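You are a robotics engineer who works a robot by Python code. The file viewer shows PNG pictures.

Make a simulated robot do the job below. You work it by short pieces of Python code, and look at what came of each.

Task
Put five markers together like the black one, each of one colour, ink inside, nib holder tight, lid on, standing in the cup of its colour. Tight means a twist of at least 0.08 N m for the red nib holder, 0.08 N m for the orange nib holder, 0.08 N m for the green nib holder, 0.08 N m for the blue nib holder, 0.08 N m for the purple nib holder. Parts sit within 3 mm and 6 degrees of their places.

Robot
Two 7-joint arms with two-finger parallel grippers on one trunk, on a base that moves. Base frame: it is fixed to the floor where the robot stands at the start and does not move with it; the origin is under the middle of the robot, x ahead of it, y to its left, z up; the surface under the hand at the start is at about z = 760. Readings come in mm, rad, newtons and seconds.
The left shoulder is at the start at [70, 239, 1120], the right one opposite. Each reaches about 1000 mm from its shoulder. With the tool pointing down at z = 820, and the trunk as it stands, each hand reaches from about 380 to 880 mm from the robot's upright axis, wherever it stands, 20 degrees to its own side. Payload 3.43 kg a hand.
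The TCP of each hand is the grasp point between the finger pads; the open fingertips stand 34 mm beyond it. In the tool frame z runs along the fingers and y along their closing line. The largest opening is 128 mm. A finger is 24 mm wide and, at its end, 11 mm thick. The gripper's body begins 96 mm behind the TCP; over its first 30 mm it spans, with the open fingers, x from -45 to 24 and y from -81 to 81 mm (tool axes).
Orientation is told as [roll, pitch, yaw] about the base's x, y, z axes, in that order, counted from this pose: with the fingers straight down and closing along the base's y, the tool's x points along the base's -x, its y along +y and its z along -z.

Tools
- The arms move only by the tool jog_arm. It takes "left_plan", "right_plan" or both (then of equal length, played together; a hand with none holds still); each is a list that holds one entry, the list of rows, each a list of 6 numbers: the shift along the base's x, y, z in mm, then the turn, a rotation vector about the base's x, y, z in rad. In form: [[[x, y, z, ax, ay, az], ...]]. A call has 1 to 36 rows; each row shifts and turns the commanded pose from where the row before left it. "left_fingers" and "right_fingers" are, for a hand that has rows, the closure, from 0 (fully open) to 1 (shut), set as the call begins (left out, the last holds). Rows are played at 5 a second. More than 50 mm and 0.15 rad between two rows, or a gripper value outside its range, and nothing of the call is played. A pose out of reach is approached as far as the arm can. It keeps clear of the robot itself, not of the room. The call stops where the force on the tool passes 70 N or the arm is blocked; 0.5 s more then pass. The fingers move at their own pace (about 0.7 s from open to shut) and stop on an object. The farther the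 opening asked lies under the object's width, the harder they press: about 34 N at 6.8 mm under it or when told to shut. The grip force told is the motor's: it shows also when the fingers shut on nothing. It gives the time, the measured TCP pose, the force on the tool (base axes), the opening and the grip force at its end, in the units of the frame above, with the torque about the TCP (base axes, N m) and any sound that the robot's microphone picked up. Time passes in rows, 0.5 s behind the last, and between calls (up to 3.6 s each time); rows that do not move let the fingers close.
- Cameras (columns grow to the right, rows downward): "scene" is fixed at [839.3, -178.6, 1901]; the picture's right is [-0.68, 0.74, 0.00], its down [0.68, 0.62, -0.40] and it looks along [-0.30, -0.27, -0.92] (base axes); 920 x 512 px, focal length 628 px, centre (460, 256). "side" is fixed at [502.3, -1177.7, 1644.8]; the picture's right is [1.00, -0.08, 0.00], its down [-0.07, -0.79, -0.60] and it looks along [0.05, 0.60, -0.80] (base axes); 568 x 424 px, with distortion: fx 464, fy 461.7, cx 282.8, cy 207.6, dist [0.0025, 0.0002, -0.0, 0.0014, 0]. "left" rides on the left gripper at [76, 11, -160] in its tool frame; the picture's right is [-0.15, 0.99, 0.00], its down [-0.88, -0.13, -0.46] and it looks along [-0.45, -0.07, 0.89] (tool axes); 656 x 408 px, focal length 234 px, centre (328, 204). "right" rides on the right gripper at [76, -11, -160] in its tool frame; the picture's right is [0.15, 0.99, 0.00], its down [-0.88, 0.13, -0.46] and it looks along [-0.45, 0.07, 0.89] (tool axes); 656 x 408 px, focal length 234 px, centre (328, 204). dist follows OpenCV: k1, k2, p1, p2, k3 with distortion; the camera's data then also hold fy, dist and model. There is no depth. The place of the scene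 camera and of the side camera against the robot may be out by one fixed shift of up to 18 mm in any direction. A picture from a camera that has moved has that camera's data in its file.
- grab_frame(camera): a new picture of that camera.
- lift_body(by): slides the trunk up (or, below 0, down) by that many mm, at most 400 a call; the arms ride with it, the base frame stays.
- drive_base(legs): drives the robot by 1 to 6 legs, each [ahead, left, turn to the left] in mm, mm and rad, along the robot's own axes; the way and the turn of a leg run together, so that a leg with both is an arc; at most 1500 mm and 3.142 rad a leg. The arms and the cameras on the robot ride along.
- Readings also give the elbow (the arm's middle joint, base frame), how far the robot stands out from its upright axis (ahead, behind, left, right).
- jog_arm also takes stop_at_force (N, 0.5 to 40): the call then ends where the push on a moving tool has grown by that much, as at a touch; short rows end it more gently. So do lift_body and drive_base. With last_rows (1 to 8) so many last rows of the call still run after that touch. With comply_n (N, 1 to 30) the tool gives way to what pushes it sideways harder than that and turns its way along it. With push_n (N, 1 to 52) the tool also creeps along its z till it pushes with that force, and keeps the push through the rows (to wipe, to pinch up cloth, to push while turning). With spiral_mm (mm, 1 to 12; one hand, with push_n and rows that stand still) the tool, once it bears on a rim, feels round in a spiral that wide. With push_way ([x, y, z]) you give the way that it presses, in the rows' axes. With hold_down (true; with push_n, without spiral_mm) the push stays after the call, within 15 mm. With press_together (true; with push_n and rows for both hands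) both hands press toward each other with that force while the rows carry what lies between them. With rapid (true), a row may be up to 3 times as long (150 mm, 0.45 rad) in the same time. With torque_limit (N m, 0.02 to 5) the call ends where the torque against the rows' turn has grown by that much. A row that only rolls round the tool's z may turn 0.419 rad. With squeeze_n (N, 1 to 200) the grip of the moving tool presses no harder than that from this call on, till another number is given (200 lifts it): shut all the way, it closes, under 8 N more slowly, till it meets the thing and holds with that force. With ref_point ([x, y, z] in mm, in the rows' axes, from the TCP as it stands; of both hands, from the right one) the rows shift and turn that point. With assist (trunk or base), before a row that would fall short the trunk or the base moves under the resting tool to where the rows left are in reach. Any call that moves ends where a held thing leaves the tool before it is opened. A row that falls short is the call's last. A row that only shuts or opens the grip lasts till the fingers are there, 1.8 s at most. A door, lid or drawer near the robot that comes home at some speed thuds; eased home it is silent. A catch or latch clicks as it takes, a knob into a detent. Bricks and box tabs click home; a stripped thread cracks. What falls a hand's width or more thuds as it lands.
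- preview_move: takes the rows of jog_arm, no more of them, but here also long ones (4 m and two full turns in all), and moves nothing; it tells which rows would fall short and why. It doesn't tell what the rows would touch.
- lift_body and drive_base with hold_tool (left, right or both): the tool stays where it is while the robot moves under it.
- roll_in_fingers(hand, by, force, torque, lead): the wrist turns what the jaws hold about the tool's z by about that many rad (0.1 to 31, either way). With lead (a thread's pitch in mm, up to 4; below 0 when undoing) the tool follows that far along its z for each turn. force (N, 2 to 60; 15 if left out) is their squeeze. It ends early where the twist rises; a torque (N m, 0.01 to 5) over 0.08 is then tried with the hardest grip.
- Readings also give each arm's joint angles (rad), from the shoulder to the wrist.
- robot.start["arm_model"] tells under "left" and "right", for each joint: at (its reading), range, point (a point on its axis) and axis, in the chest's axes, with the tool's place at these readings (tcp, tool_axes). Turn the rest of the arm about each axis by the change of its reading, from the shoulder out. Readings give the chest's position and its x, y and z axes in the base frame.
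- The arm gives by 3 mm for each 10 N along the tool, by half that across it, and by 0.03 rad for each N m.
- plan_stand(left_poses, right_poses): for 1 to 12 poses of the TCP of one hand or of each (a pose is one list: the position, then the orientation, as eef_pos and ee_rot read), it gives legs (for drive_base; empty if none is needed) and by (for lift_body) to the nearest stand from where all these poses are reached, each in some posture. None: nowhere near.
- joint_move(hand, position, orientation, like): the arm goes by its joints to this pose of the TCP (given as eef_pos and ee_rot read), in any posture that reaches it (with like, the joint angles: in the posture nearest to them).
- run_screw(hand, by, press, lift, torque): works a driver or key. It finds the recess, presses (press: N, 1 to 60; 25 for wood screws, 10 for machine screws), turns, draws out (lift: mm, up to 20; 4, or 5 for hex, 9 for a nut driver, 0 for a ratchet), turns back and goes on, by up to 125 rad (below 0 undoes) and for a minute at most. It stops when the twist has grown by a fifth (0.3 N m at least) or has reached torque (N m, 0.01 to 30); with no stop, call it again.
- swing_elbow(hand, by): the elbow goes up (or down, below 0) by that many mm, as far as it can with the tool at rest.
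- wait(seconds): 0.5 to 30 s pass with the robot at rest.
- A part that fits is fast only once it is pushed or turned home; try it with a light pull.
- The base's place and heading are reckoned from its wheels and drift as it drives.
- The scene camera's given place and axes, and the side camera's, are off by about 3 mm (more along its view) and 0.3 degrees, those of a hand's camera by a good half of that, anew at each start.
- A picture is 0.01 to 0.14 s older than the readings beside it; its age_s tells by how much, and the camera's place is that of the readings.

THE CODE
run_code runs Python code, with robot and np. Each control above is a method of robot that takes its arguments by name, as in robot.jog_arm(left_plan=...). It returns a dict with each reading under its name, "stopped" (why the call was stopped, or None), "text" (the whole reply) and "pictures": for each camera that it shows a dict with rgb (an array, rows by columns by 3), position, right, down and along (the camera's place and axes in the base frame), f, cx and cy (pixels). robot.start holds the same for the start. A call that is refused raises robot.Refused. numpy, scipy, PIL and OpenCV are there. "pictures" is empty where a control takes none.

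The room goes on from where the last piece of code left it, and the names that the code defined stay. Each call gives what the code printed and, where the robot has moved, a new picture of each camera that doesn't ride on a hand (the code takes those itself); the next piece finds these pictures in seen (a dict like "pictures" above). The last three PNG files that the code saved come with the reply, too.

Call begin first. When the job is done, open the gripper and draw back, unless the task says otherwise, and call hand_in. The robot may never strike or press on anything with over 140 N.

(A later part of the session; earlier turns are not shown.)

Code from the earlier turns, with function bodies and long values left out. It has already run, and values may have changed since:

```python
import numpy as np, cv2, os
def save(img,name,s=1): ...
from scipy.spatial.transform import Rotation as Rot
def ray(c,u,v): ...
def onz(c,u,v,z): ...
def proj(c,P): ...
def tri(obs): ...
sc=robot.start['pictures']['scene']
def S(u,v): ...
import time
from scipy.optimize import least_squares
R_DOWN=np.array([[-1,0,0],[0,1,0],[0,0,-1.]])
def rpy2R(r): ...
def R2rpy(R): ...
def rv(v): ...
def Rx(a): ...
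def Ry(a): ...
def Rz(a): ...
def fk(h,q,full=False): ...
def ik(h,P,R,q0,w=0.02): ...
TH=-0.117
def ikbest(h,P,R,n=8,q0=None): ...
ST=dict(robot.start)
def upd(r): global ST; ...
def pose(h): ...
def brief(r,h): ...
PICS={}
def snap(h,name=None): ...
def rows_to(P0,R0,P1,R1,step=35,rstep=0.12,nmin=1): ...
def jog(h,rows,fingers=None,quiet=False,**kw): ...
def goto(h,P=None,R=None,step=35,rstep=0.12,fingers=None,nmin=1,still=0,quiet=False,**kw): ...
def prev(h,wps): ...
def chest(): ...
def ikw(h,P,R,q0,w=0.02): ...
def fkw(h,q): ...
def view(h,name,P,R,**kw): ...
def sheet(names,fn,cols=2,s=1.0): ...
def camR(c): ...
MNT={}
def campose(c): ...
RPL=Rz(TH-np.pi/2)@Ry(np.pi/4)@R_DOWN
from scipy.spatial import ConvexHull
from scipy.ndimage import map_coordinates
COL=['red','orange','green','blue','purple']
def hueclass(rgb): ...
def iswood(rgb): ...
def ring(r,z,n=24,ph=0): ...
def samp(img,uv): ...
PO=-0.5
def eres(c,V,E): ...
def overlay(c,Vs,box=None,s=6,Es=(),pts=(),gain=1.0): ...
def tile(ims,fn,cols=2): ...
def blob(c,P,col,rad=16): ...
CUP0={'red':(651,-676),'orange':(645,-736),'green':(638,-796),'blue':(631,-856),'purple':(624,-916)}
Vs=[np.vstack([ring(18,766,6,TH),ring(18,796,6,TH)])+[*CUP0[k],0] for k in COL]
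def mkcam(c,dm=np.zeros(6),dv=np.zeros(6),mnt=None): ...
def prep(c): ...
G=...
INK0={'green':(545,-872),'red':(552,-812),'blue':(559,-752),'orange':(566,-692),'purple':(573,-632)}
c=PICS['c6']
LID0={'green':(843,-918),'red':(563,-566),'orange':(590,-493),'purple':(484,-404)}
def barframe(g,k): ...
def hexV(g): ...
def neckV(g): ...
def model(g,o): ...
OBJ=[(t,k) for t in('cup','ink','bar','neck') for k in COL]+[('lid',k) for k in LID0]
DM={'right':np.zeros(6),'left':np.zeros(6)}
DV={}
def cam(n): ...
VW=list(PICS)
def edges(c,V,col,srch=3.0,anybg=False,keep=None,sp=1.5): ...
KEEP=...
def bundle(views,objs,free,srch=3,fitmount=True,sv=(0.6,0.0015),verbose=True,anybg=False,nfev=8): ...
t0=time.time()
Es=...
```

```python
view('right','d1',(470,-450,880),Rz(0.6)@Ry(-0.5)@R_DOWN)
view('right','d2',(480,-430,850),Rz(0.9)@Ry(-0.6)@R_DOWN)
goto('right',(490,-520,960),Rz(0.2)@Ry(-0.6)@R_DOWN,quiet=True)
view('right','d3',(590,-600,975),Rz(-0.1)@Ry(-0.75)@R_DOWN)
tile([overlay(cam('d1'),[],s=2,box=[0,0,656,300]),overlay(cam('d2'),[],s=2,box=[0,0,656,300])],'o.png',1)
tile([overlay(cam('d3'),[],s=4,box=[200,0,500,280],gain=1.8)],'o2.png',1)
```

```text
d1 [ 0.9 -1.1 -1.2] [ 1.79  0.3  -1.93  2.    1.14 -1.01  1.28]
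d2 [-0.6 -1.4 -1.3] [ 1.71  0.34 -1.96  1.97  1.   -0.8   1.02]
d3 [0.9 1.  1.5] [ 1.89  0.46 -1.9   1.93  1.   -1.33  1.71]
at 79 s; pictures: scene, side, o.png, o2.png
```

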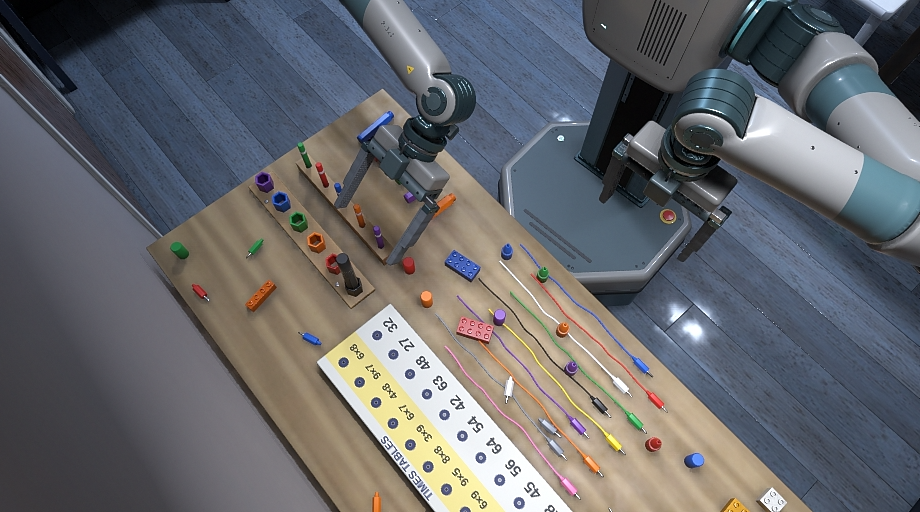

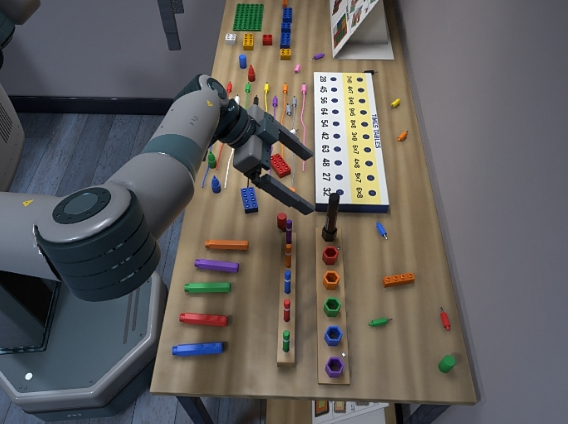

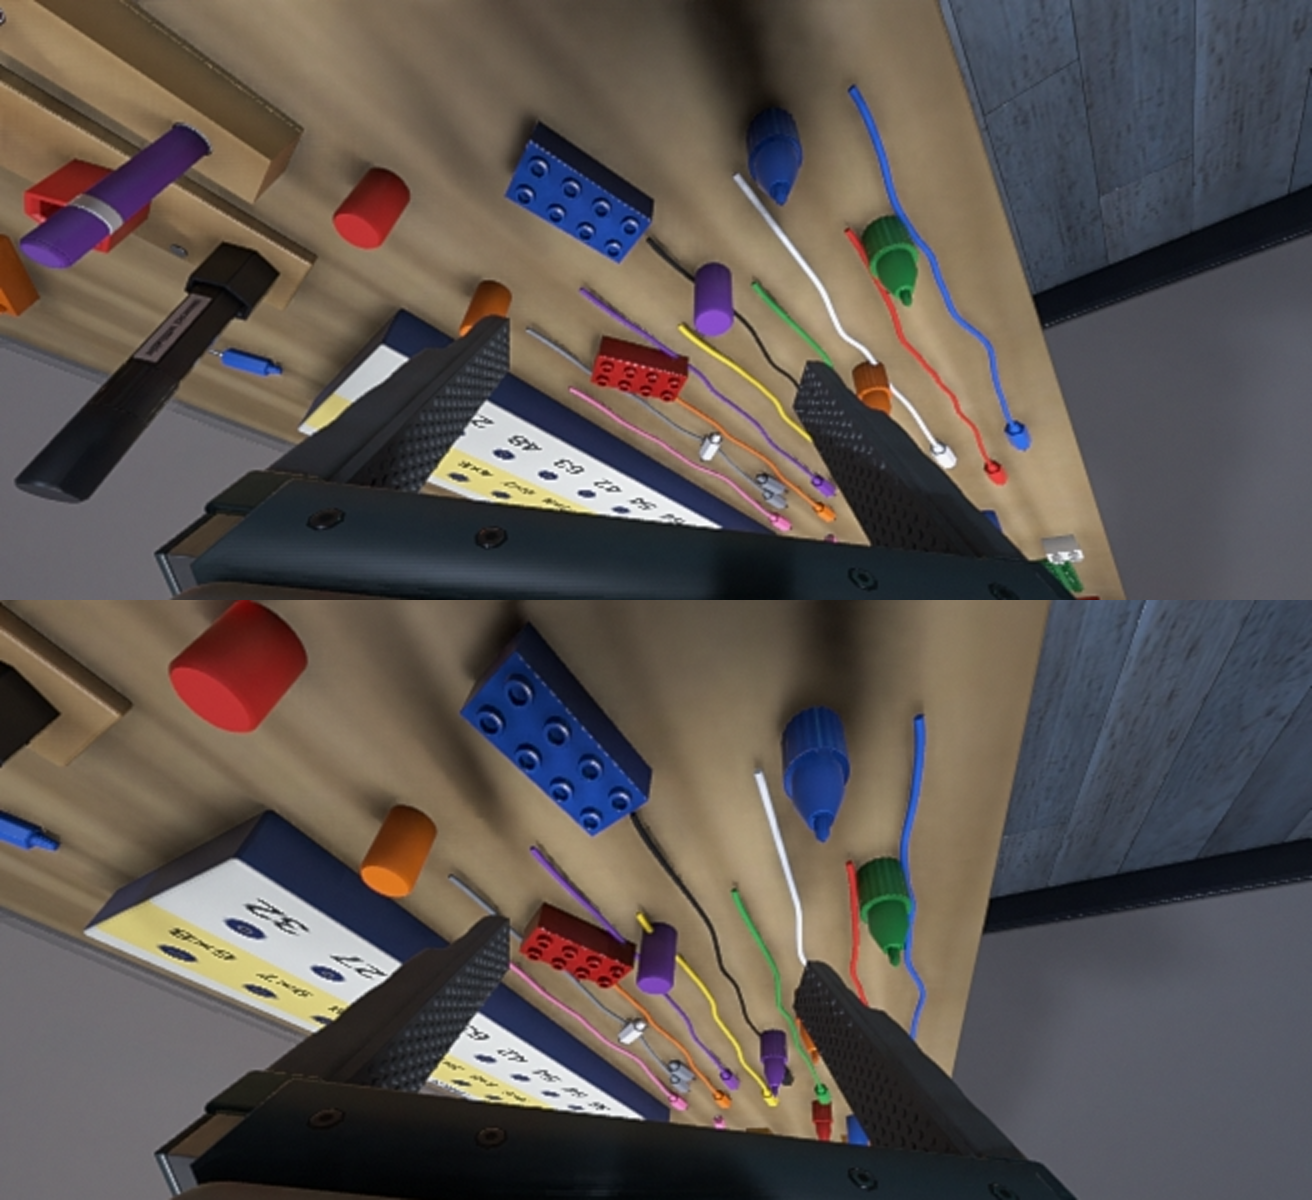

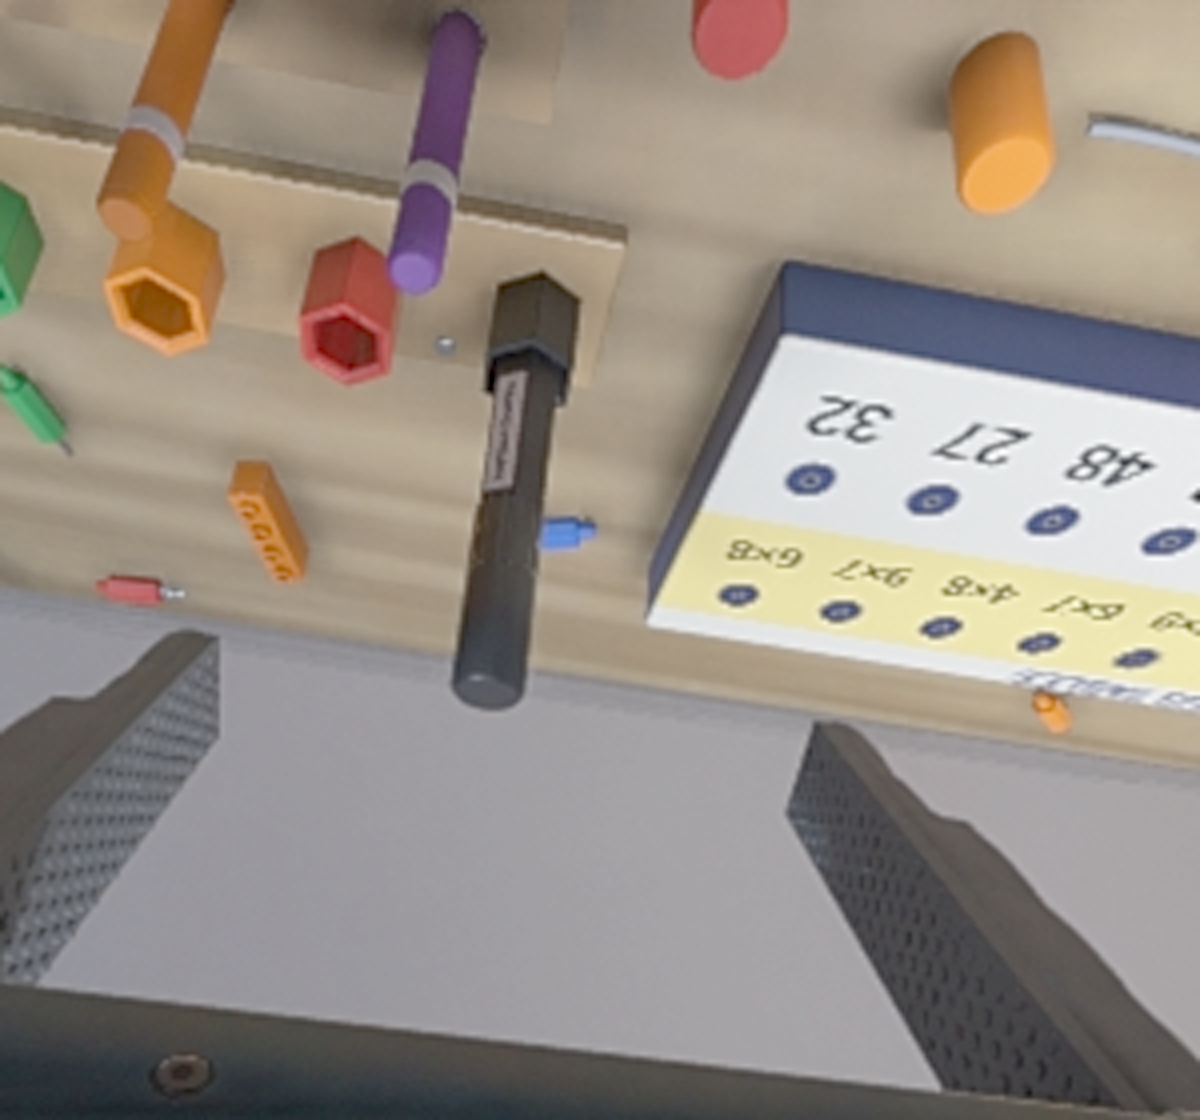

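```python
sc1=seen['scene'];sd1=seen['side']
d=np.abs(sc1['rgb'].astype(int)-sc['rgb'].astype(int)).max(2)
save(np.vstack([sc['rgb'][200:512,400:760],sc1['rgb'][200:512,400:760],np.repeat(np.clip(d*3,0,255).astype(np.uint8)[200:512,400:760,None],3,2)]).transpose(1,0,2),'o.png',1.7)
print('purple lid now',onz(sc1,499,317,778),'before',onz(sc,498.5,290,778))
for n in ['d1','d2']:
    c=cam(n);print(n,'fingertip corners',[np.round(c['P']+c['Rt']@[sx*12,sy*70,34]).tolist() for sx in(-1,1) for sy in (-1,1)])
G.update(nibr=10.5,nibh=22.,nibr2=8.3,nibh2=33.,nibr3=3.5,nibh3=46.,nibr4=2.,nibh4=53.)
for k,xy in {'blue':(411,-448),'green':(400,-364),'orange':(461,-267),'purple':(506,-211),'red':(515,-21)}.items(): G['nibx'+k],G['niby'+k]=xy
model0=model
def nibV(g): return np.vstack([ring(g['nibr'],0),ring(g['nibr'],g['nibh'])])
def coneV(g): return np.vstack([ring(g['nibr2'],g['nibh']),ring(g['nibr2'],g['nibh2']),ring(g['nibr3'],g['nibh3'])])
def tipV(g): return np.vstack([ring(g['nibr4'],g['nibh3']),ring(g['nibr4'],g['nibh4'])])
def model(g,o):
    t,k=o
    if t in('nib','cone','tip'): return {'nib':nibV,'cone':coneV,'tip':tipV}[t](g)+[g['nibx'+k],g['niby'+k],g['zt']]
    return model0(g,o)
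KEEP['nib']=None;KEEP['cone']=lambda I,J,T:~((I<24)&(J<24))&~((I>=48)&(J>=48));KEEP['tip']=lambda I,J,T:~((I<24)&(J<24))
NO=[(t,k) for t in('nib','cone','tip') for k in('blue','green')]
fr=['nibr','nibh','nibr2','nibh2','nibr3','nibr4','nibh4']+['nib'+a+k for a in 'xy' for k in('blue','green')]
for sr in(4,3,2,1.5): Es=bundle(['c6','c7','c8','d1','d2','c5'],NO+[o for o in OBJ if o!=('lid','purple')],fr,sr,fitmount=False)
print({k:round(G[k],2) for k in fr})
tile([overlay(cam(n),[model(G,o) for o in NO],s=6) for n in ['d1','d2']],'o2.png',2)
```

```text
purple lid now [ 518.66 -373.39  778.  ] before [ 478.63 -409.55  778.  ]
d1 fingertip corners [[532.0, -494.0, 854.0], [454.0, -379.0, 855.0], [515.0, -506.0, 843.0], [436.0, -391.0, 844.0]]
d2 fingertip corners [[553.0, -452.0, 828.0], [443.0, -365.0, 827.0], [540.0, -467.0, 814.0], [431.0, -380.0, 814.0]]
edges 3953 median abs 0.158
edges 3951 median abs 0.16
edges 3896 median abs 0.156
edges 3821 median abs 0.149
{'nibr': np.float64(10.37), 'nibh': np.float64(25.37), 'nibr2': np.float64(8.52), 'nibh2': np.float64(31.62), 'nibr3': np.float64(3.88), 'nibr4': np.float64(2.22), 'nibh4': np.float64(51.61), 'nibxblue': np.float64(411.53), 'nibxgreen': np.float64(401.74), 'nibyblue': np.float64(-448.06), 'nibygreen': np.float64(-365.53)}
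at 79 s; pictures: o.png, o2.png
```

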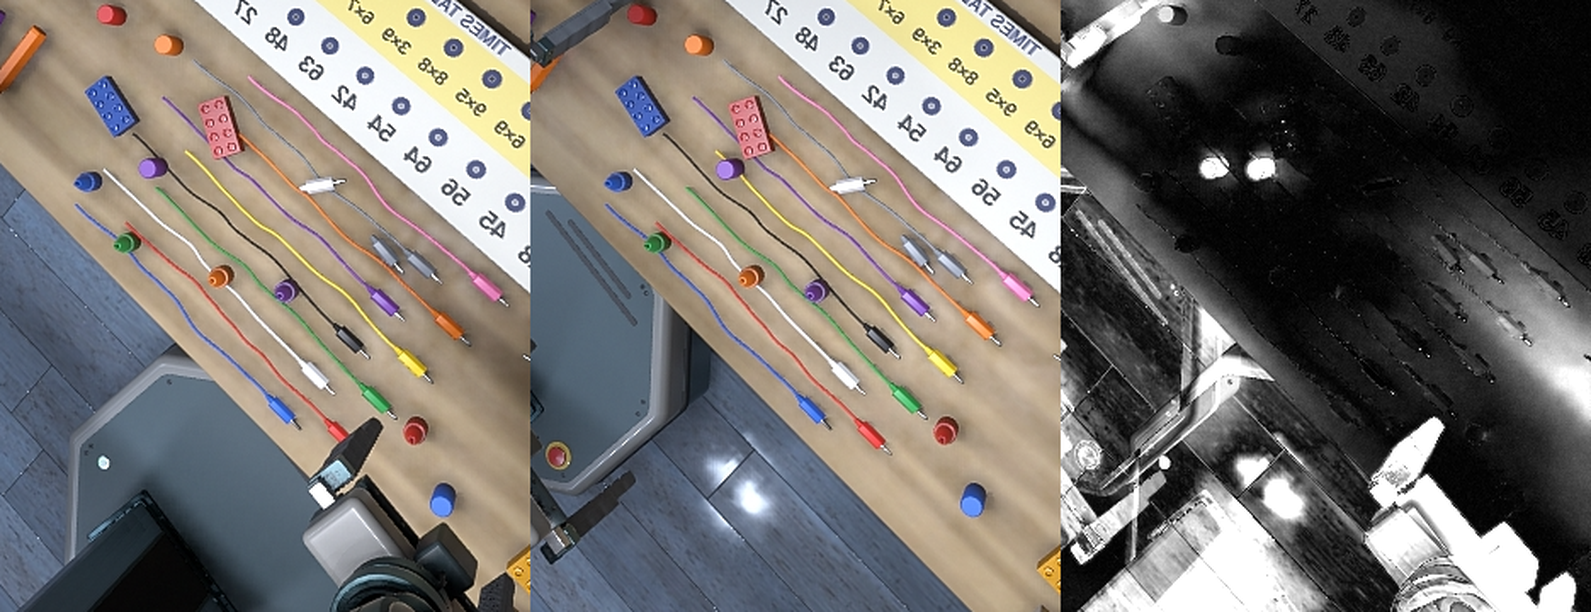

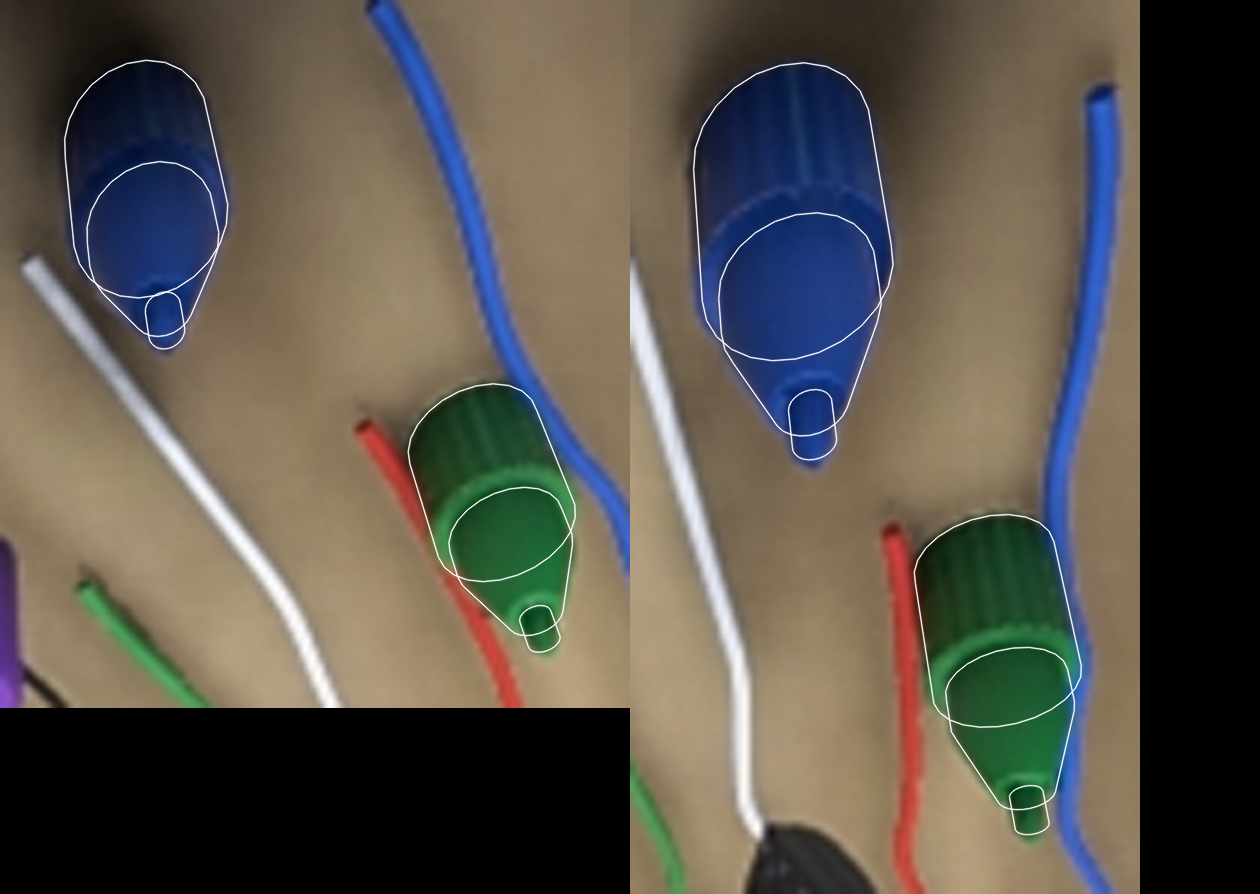

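```python
G['lidxpurple'],G['lidypurple']=524.,-371.
G['nibh']=24.
def clo(w): return float(np.clip(1-w/127.8,0,1))
ALPHA=np.pi/4
def barpick(k,s=58.,zc=761.5,al=None):
    al=ALPHA if al is None else al
    a=G['bara'+k];d=np.array([np.cos(a),np.sin(a),0]);R=Rz(a)@Ry(-al)@R_DOWN
    low=np.array([G['barx'+k],G['bary'+k],zc])+d*(G['barL']/2-s)
    return low-34*R[:,2]-12*R[:,0],R
STATIC=[(t,k) for t in('cup','ink','bar','neck') for k in COL]+[('lid','red'),('lid','orange'),('lid','green')]
NV=[0]
def look(h,objs=None,free=(),srs=(3,2),verbose=True,**kw):
    NV[0]+=1;n='v%d'%NV[0];snap(h,n);prep(PICS[n])
    objs=STATIC if objs is None else objs
    for sr in srs: Es=bundle([n],objs,list(free),sr,fitmount=False,verbose=False,**kw)
    c=cam(n);c['name']=n;c['Es']=Es.get(n,[])
    if verbose:
        r=np.concatenate([eres(c,model(G,o),E) for o,E in c['Es']]) if c['Es'] else np.zeros(1)
        print(n,'P',c['P'],'rpy',np.round(R2rpy(c['Rt']),4).tolist(),'dv',DV.get(n,np.zeros(6))[:3],'n',len(r),'med',np.median(np.abs(r)).round(2))
    return c
def fingerV(c,w=None):
    w=c['w'] if w is None else w
    return [np.array([[sx*12,sy*w/2,z] for sx in(-1,1) for z in(34,-20)])@c['Rt'].T+c['P'] for sy in(-1,1)]
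P,R=barpick('red')
prev('right',[((420,-760,960),R),(P+[0,0,40],R),(P,R)])
goto('right',(420,-760,960),R,fingers=clo(40),quiet=True)
goto('right',P+[0,0,35],R,still=2)
print(ST['right_joint angles'],ST['right_elbow'],ST['chest position'])
c=look('right');print(P+[0,0,35])
save(overlay(c,[model(G,o) for o,E in c['Es']]+fingerV(c),box=[100,0,556,300],s=3),'o.png')
```

```text
right hand would fall short: row 1, 2, 3 (row 1: joint 4 at its end (1 is at the shoulder); short by 22.0 mm and 0.0 rad; the last pose is in reach with the trunk moved by 50.0 mm; with assist the robot looks for a place from which the rows are in reach)
   !! right hand out of reach, approached as far as the arm can: row 7 (row 7: joint 4 at its end (1 is at the shoulder); short by 20.0 mm and 0.0 rad)
   !! right hand out of reach, approached as far as the arm can: row 1 (row 1: joint 4 at its end (1 is at the shoulder); short by 29.0 mm and 0.0 rad)
right pos [ 435.1 -749.7  958.4] rot [0.002, -0.775, -0.162] F [0.5, -0.3, 0.2] T [0.0, -0.04, 0.05] w 39.9 gf 0.1 stop None
[1.955, 0.88, -2.007, 2.517, 0.836, -1.489, 1.88] [234.3, -1048.5, 1217.9] [-107.6, -496.4, 1120.1]
v1 P [ 434.72 -750.23  957.97] rpy [0.0015, -0.7754, -0.1617] dv [-0.62  0.31 -0.41] n 754 med 0.15
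[ 359.99 -784.55  829.03]
at 82 s; pictures: scene, side, o.png
```

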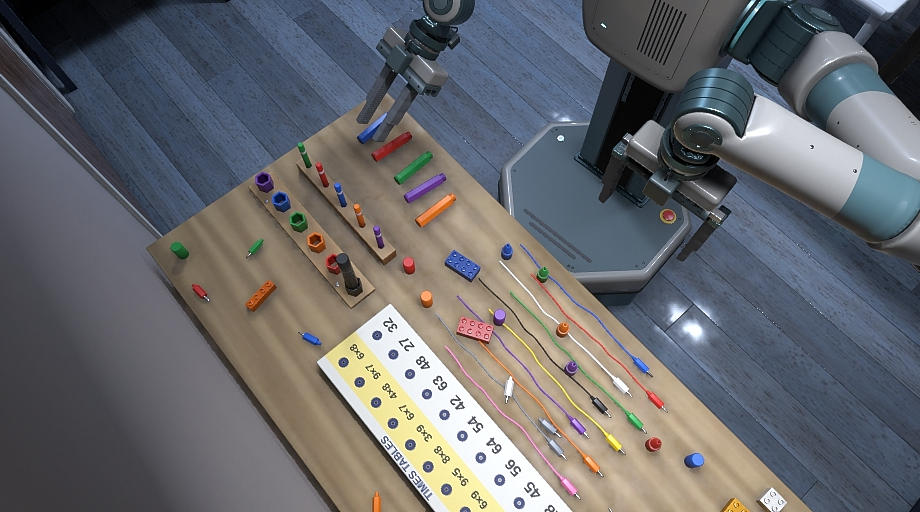

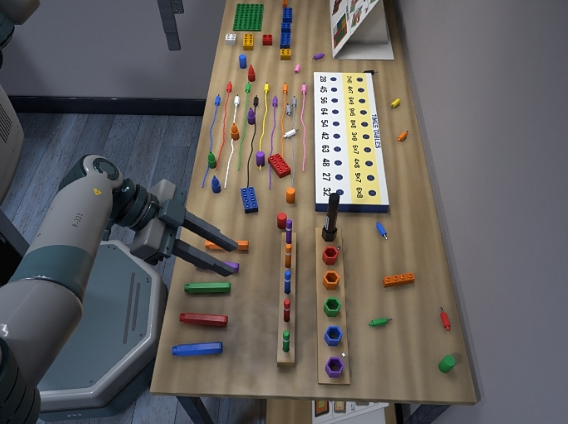

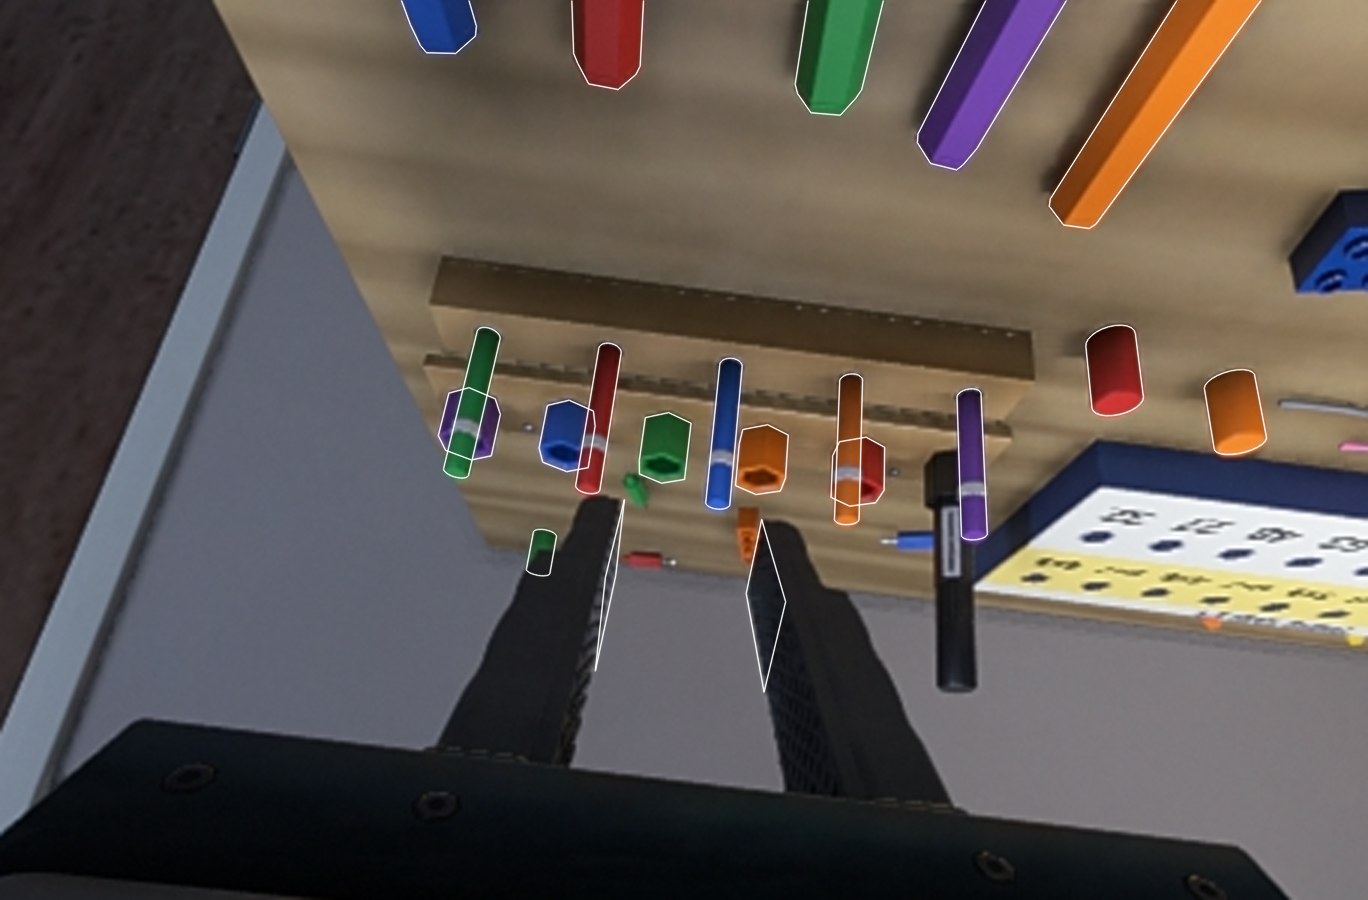

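```python
class Short(Exception): pass
def jog(h,rows,fingers=None,quiet=False,**kw):
    a={h+'_plan':[[list(map(float,x)) for x in rows]]}
    if fingers is not None: a[h+'_fingers']=float(fingers)
    r=upd(robot.jog_arm(**a,**kw))
    extra=[l for l in r['text'].split('\n') if not l.startswith(('t:','left_','right_','trunk travel','robot x','stands out','chest ','left joints','right joints'))]
    r['extra']=' | '.join(extra)
    if extra: print('   !!',r['extra'])
    if not quiet or r['stopped']: brief(r,h)
    if 'out of reach' in r['text']: raise Short('fell short')
    if r['stopped'] and not any(k in kw for k in('stop_at_force','push_n','torque_limit')): raise Short(r['stopped'])
    return r
r=upd(robot.lift_body(by=110));brief(r,'right');print(ST['chest position'])
P,R=barpick('red')
Pp=np.array([G['cupxred'],G['cupyred']-20,870])
prev('right',[(P+[0,0,60],R),(P,R),(P+[0,0,60],R),((450,-800,950),Rz(-0.1)@R_DOWN),((560,-830,1000),Rz(-0.9)@Ry(0.4)@R_DOWN),((645,-800,960),RPL),(Pp,RPL)])
for k in COL:
    P,R=barpick(k);print(k,[np.round(x,2) for x in ikw('right',P+[0,0,40],R,ST['right_joint angles'])])
```

```text
right pos [ 433.4 -750.1 1066.8] rot [0.002, -0.775, -0.162] F [0.0, 0.5, -0.1] T [-0.02, 0.0, 0.0] w 39.9 gf 0.1 stop None
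[-106.3, -496.0, 1228.2]
right hand would fall short: row 1, 2, 3 (row 1: joint 4 at its end (1 is at the shoulder); short by 222.0 mm and 0.017 rad; another posture of the arm reaches the last pose; with assist the robot looks for a place from which the rows are in reach)
red [array([ 0.39,  0.97, -1.07,  2.46,  0.01, -1.55,  1.41]), np.float64(0.03), np.float64(0.0), np.float64(0.06)]
orange [array([ 0.1 ,  0.12, -0.59,  2.27, -0.34, -1.67,  0.6 ]), np.float64(0.02), np.float64(0.0), np.float64(0.24)]
green [array([ 0.38,  0.79, -1.04,  2.45, -0.02, -1.62,  1.25]), np.float64(0.03), np.float64(0.0), np.float64(0.07)]
blue [array([ 0.37,  1.27, -1.09,  2.43,  0.04, -1.14,  1.42]), np.float64(0.02), np.float64(0.0), np.float64(0.08)]
purple [array([ 0.01,  0.11, -0.47,  2.35, -0.39, -1.67,  0.56]), np.float64(0.02), np.float64(0.0), np.float64(0.17)]
at 84 s; pictures: scene, side
```

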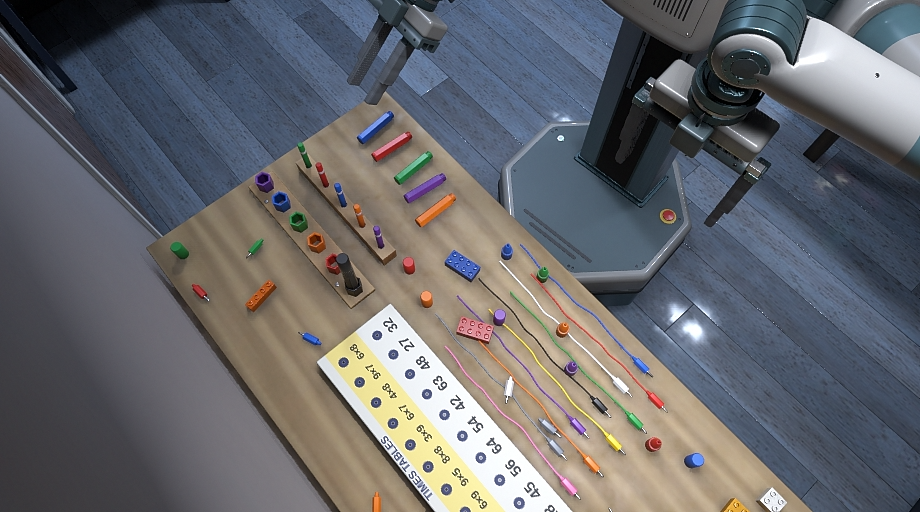

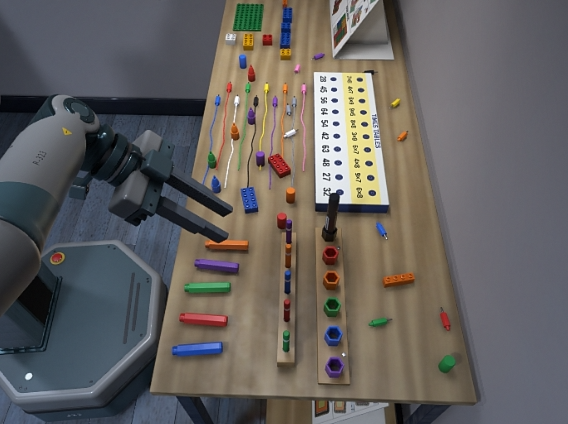

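```python
P,R=barpick('red')
w1=(np.array([455,-770,1060.]),R);w2=(np.array([450,-790,870.]),R)
r=prev('right',[w1,w2,(P+[0,0,30],R),(P,R),(P+[0,0,30],R),((450,-800,900),Rz(-0.1)@Ry(-0.3)@R_DOWN),((480,-820,980),Rz(-0.5)@R_DOWN),((580,-830,1000),Rz(-1.1)@Ry(0.4)@R_DOWN),((645,-800,960),RPL),(Pp,RPL)])
if 'short' not in r['text']:
    goto('right',*w1,quiet=True);goto('right',*w2,quiet=True)
    goto('right',P+[0,0,30],R,still=2)
    print(ST['right_joint angles'],ST['right_elbow'],ST['chest position'])
    c=look('right');print(P+[0,0,30])
    save(overlay(c,[model(G,o) for o,E in c['Es']]+fingerV(c),box=[100,0,556,300],s=3),'o.png')
```

```text
every row is in reach
right pos [ 361.3 -783.6  823.3] rot [0.003, -0.787, -0.174] F [0.3, 0.3, 0.0] T [0.04, -0.02, 0.04] w 39.9 gf 0.0 stop None
[1.244, 0.941, -2.147, 2.445, 0.016, -1.539, 2.016] [210.5, -1067.0, 1121.2] [-107.6, -496.4, 1229.0]
v2 P [ 360.65 -783.88  823.62] rpy [0.0033, -0.7863, -0.1719] dv [-0.57  0.3   0.18] n 508 med 0.13
[ 359.99 -784.55  824.03]
at 88 s; pictures: scene, side, o.png
```

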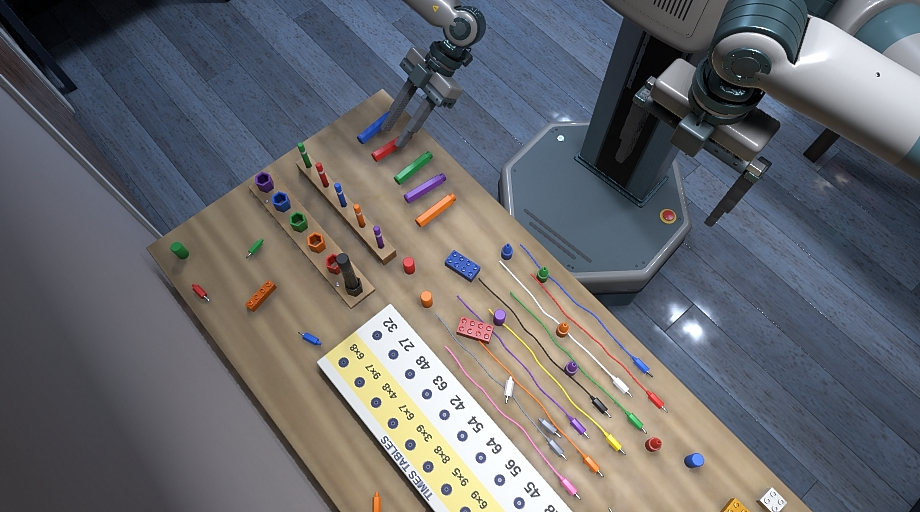

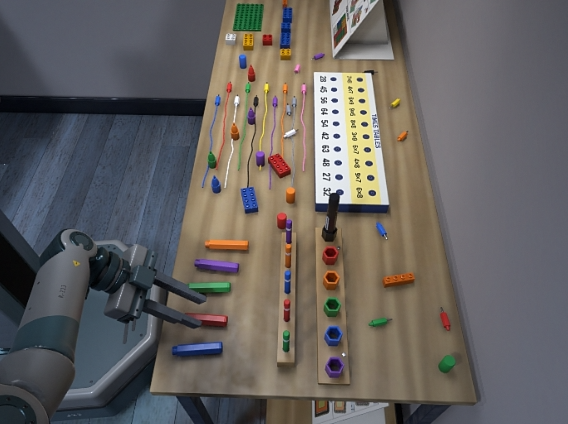

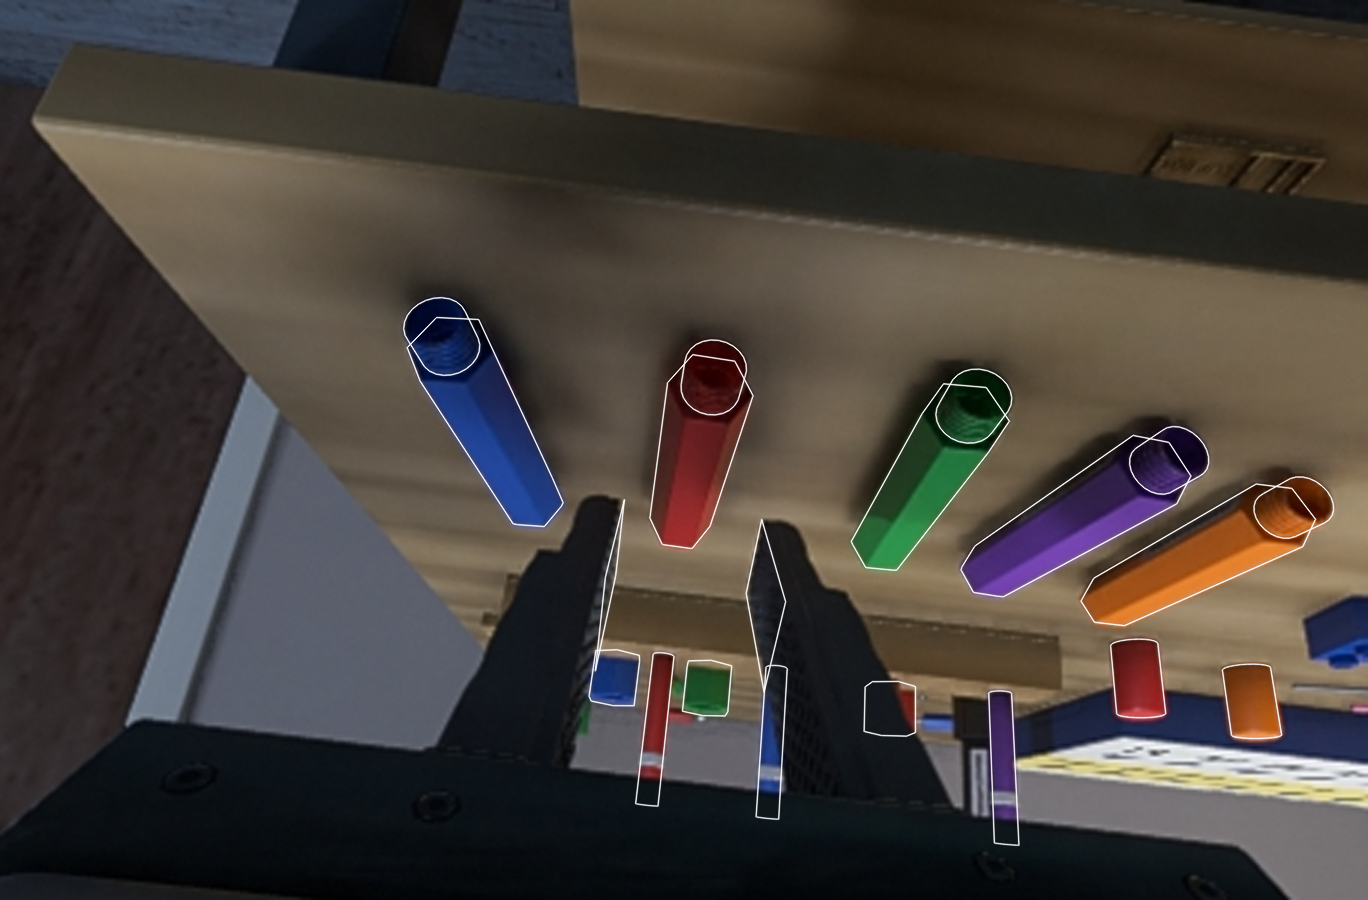

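```python
def shift(h,d,w=(0,0,0),n=1,still=2,quiet=True,**kw):
    return jog(h,[list(np.r_[np.array(d,float)/n,np.array(w,float)/n])]*n+[[0.]*6]*still,quiet=quiet,**kw)
def rotdiff(R1,R0): return Rot.from_matrix(R1@R0.T).as_rotvec()
shift('right',P+[0,0,6]-c['P'],rotdiff(R,c['Rt']),n=3)
c=look('right');print(P)
r=shift('right',P-c['P'],n=3,stop_at_force=3,quiet=False)
c=look('right');print(P)
save(overlay(c,[model(G,o) for o,E in c['Es']]+fingerV(c),box=[220,100,440,280],s=5,gain=1.5),'o.png')
```

```text
v3 P [ 360.   -784.42  798.89] rpy [0.0049, -0.7858, -0.1723] dv [-0.02  0.31 -0.01] n 403 med 0.14
[ 359.99 -784.55  794.03]
right pos [ 360.6 -784.1  794. ] rot [0.003, -0.787, -0.172] F [0.4, 0.2, 0.5] T [0.0, 0.0, 0.01] w 39.9 gf 0.1 stop None
v4 P [ 359.98 -784.52  793.8 ] rpy [0.0044, -0.7848, -0.1719] dv [-0.34  0.01 -0.37] n 358 med 0.15
[ 359.99 -784.55  794.03]
at 90 s; pictures: scene, side, o.png
```

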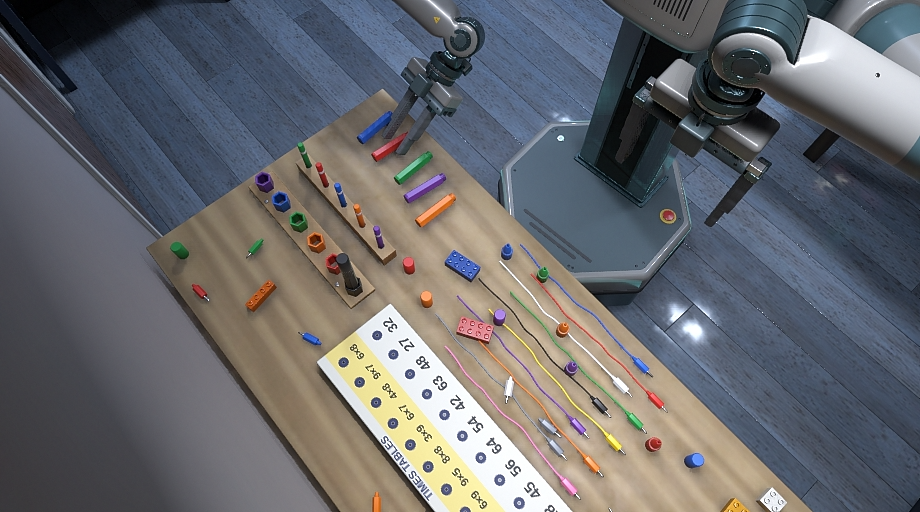

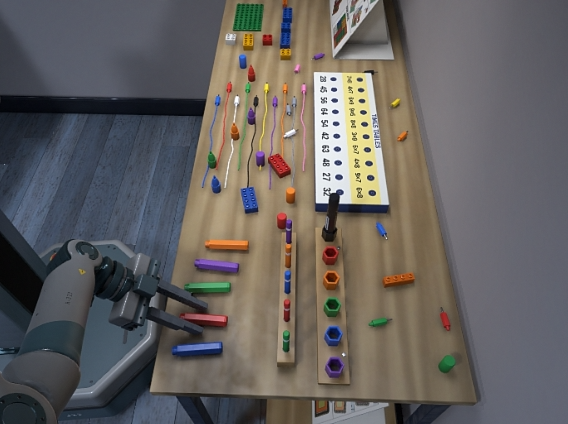

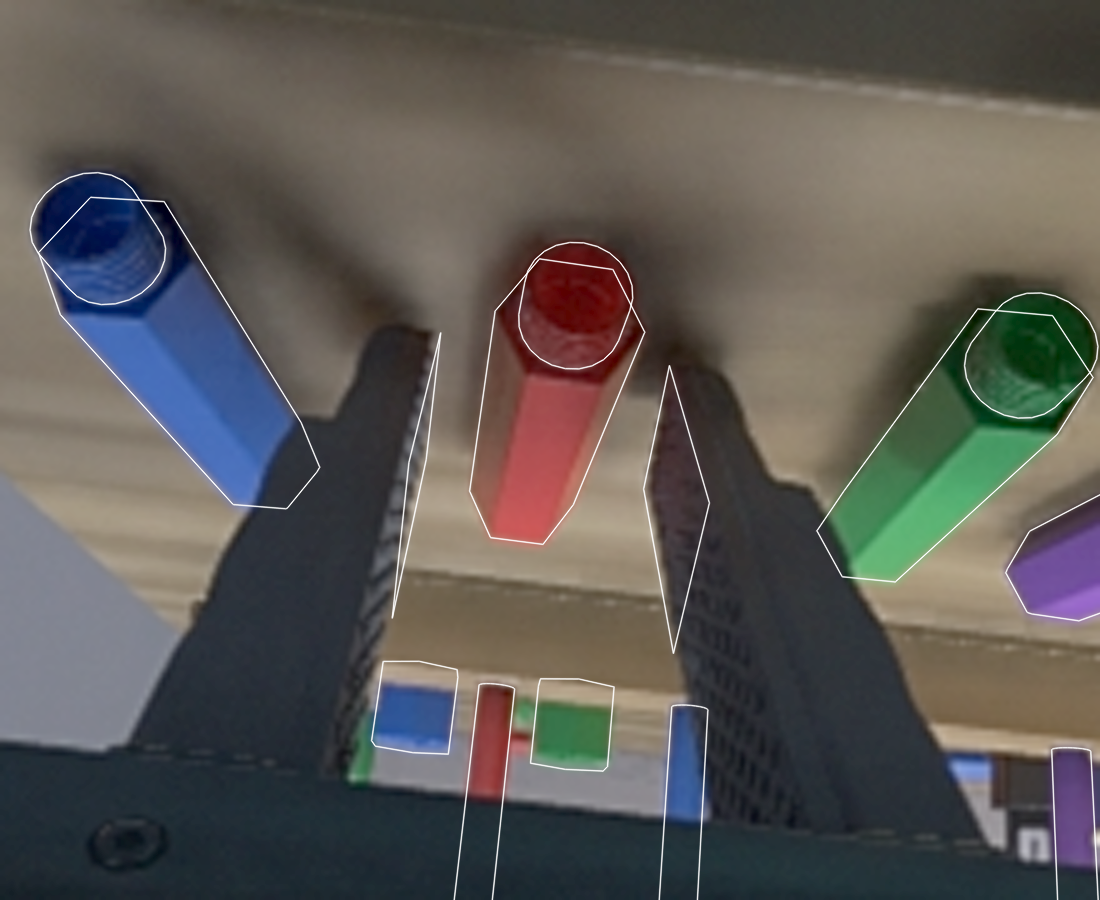

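```python
HELD={}
def totool(c,P,R): return c['Rt'].T@(P-c['P']),c['Rt'].T@R
def fithand(c,k,parts,T0,sig=(1,1,1,.03,.03,.1),srs=(3,2,1.5),anybg=True,piv=np.zeros(3)):
    """parts: list of (V in part frame, keep); T0 = (p,R) in tool frame; sig: shift in tool axes, turn in part axes"""
    p0,R0=T0;x=np.zeros(6)
    def T(x):
        R=R0@rv(x[3:]);return p0+x[:3]+R0@piv-R@piv,R
    def W(V,x):
        p,R=T(x);return (V@R.T+p)@c['Rt'].T+c['P']
    for sr in srs:
        Es=[edges(c,W(V,x),k,sr,anybg=anybg,keep=kp,sp=1.0) for V,kp in parts]
        def f(x):
            r=np.concatenate([eres(c,W(V,x),E) for (V,kp),E in zip(parts,Es) if E is not None]+[np.zeros(0)])
            return np.r_[np.sign(r)*np.sqrt(np.log1p((r/0.5)**2))*0.7,x/np.array(sig)]
        x=least_squares(f,x,x_scale=np.array(sig)).x
    r=np.concatenate([eres(c,W(V,x),E) for (V,kp),E in zip(parts,Es) if E is not None]+[np.zeros(0)])
    print('  in hand: change',x[:3],np.round(x[3:],3).tolist(),'n',len(r),'med',np.median(np.abs(r)).round(2) if len(r) else None)
    return T(x),[W(V,x) for V,kp in parts],Es
BARP=[(hexV(G),KEEP['bar']),(neckV(G),KEEP['neck'])]
T0=totool(c,*barframe(G,'red'));print(T0)
jog('right',[[0]*6]*6,fingers=1,squeeze_n=20)
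STATIC=[o for o in STATIC if o not in(('bar','red'),('neck','red'))]
shift('right',(0,0,25),n=3,quiet=False)
c=look('right')
T1,Vs,Es_=fithand(c,'red',BARP,T0,sig=(1,1,1,.03,.03,.2));print(T1)
save(overlay(c,Vs+fingerV(c),box=[270,120,390,250],s=8,gain=1.5,Es=Es_),'o.png')
```

```text
(array([-5.12, -0.09, 39.03]), array([[ 0.  ,  0.71,  0.71],
       [ 1.  , -0.  , -0.  ],
       [ 0.  ,  0.71, -0.71]]))
right pos [ 361.  -784.4  794. ] rot [0.0, -0.787, -0.169] F [0.4, -0.3, -0.5] T [-0.02, 0.0, 0.0] w 22.0 gf 18.8 stop None
right pos [ 358.7 -784.6  820.2] rot [0.0, -0.787, -0.169] F [0.0, -0.9, -0.2] T [0.0, -0.05, 0.0] w 22.0 gf 18.8 stop None
v5 P [ 359.06 -784.51  819.64] rpy [-0.0, -0.7857, -0.1698] dv [ 0.05  0.37 -0.35] n 439 med 0.13
  in hand: change [-0.56 -0.35 -0.35] [-0.009, 0.0, 0.052] n 90 med 0.27
(array([-5.68, -0.44, 38.69]), array([[ 0.04,  0.7 ,  0.71],
       [ 1.  , -0.06, -0.  ],
       [ 0.04,  0.71, -0.7 ]]))
at 93 s; pictures: scene, side, o.png
```

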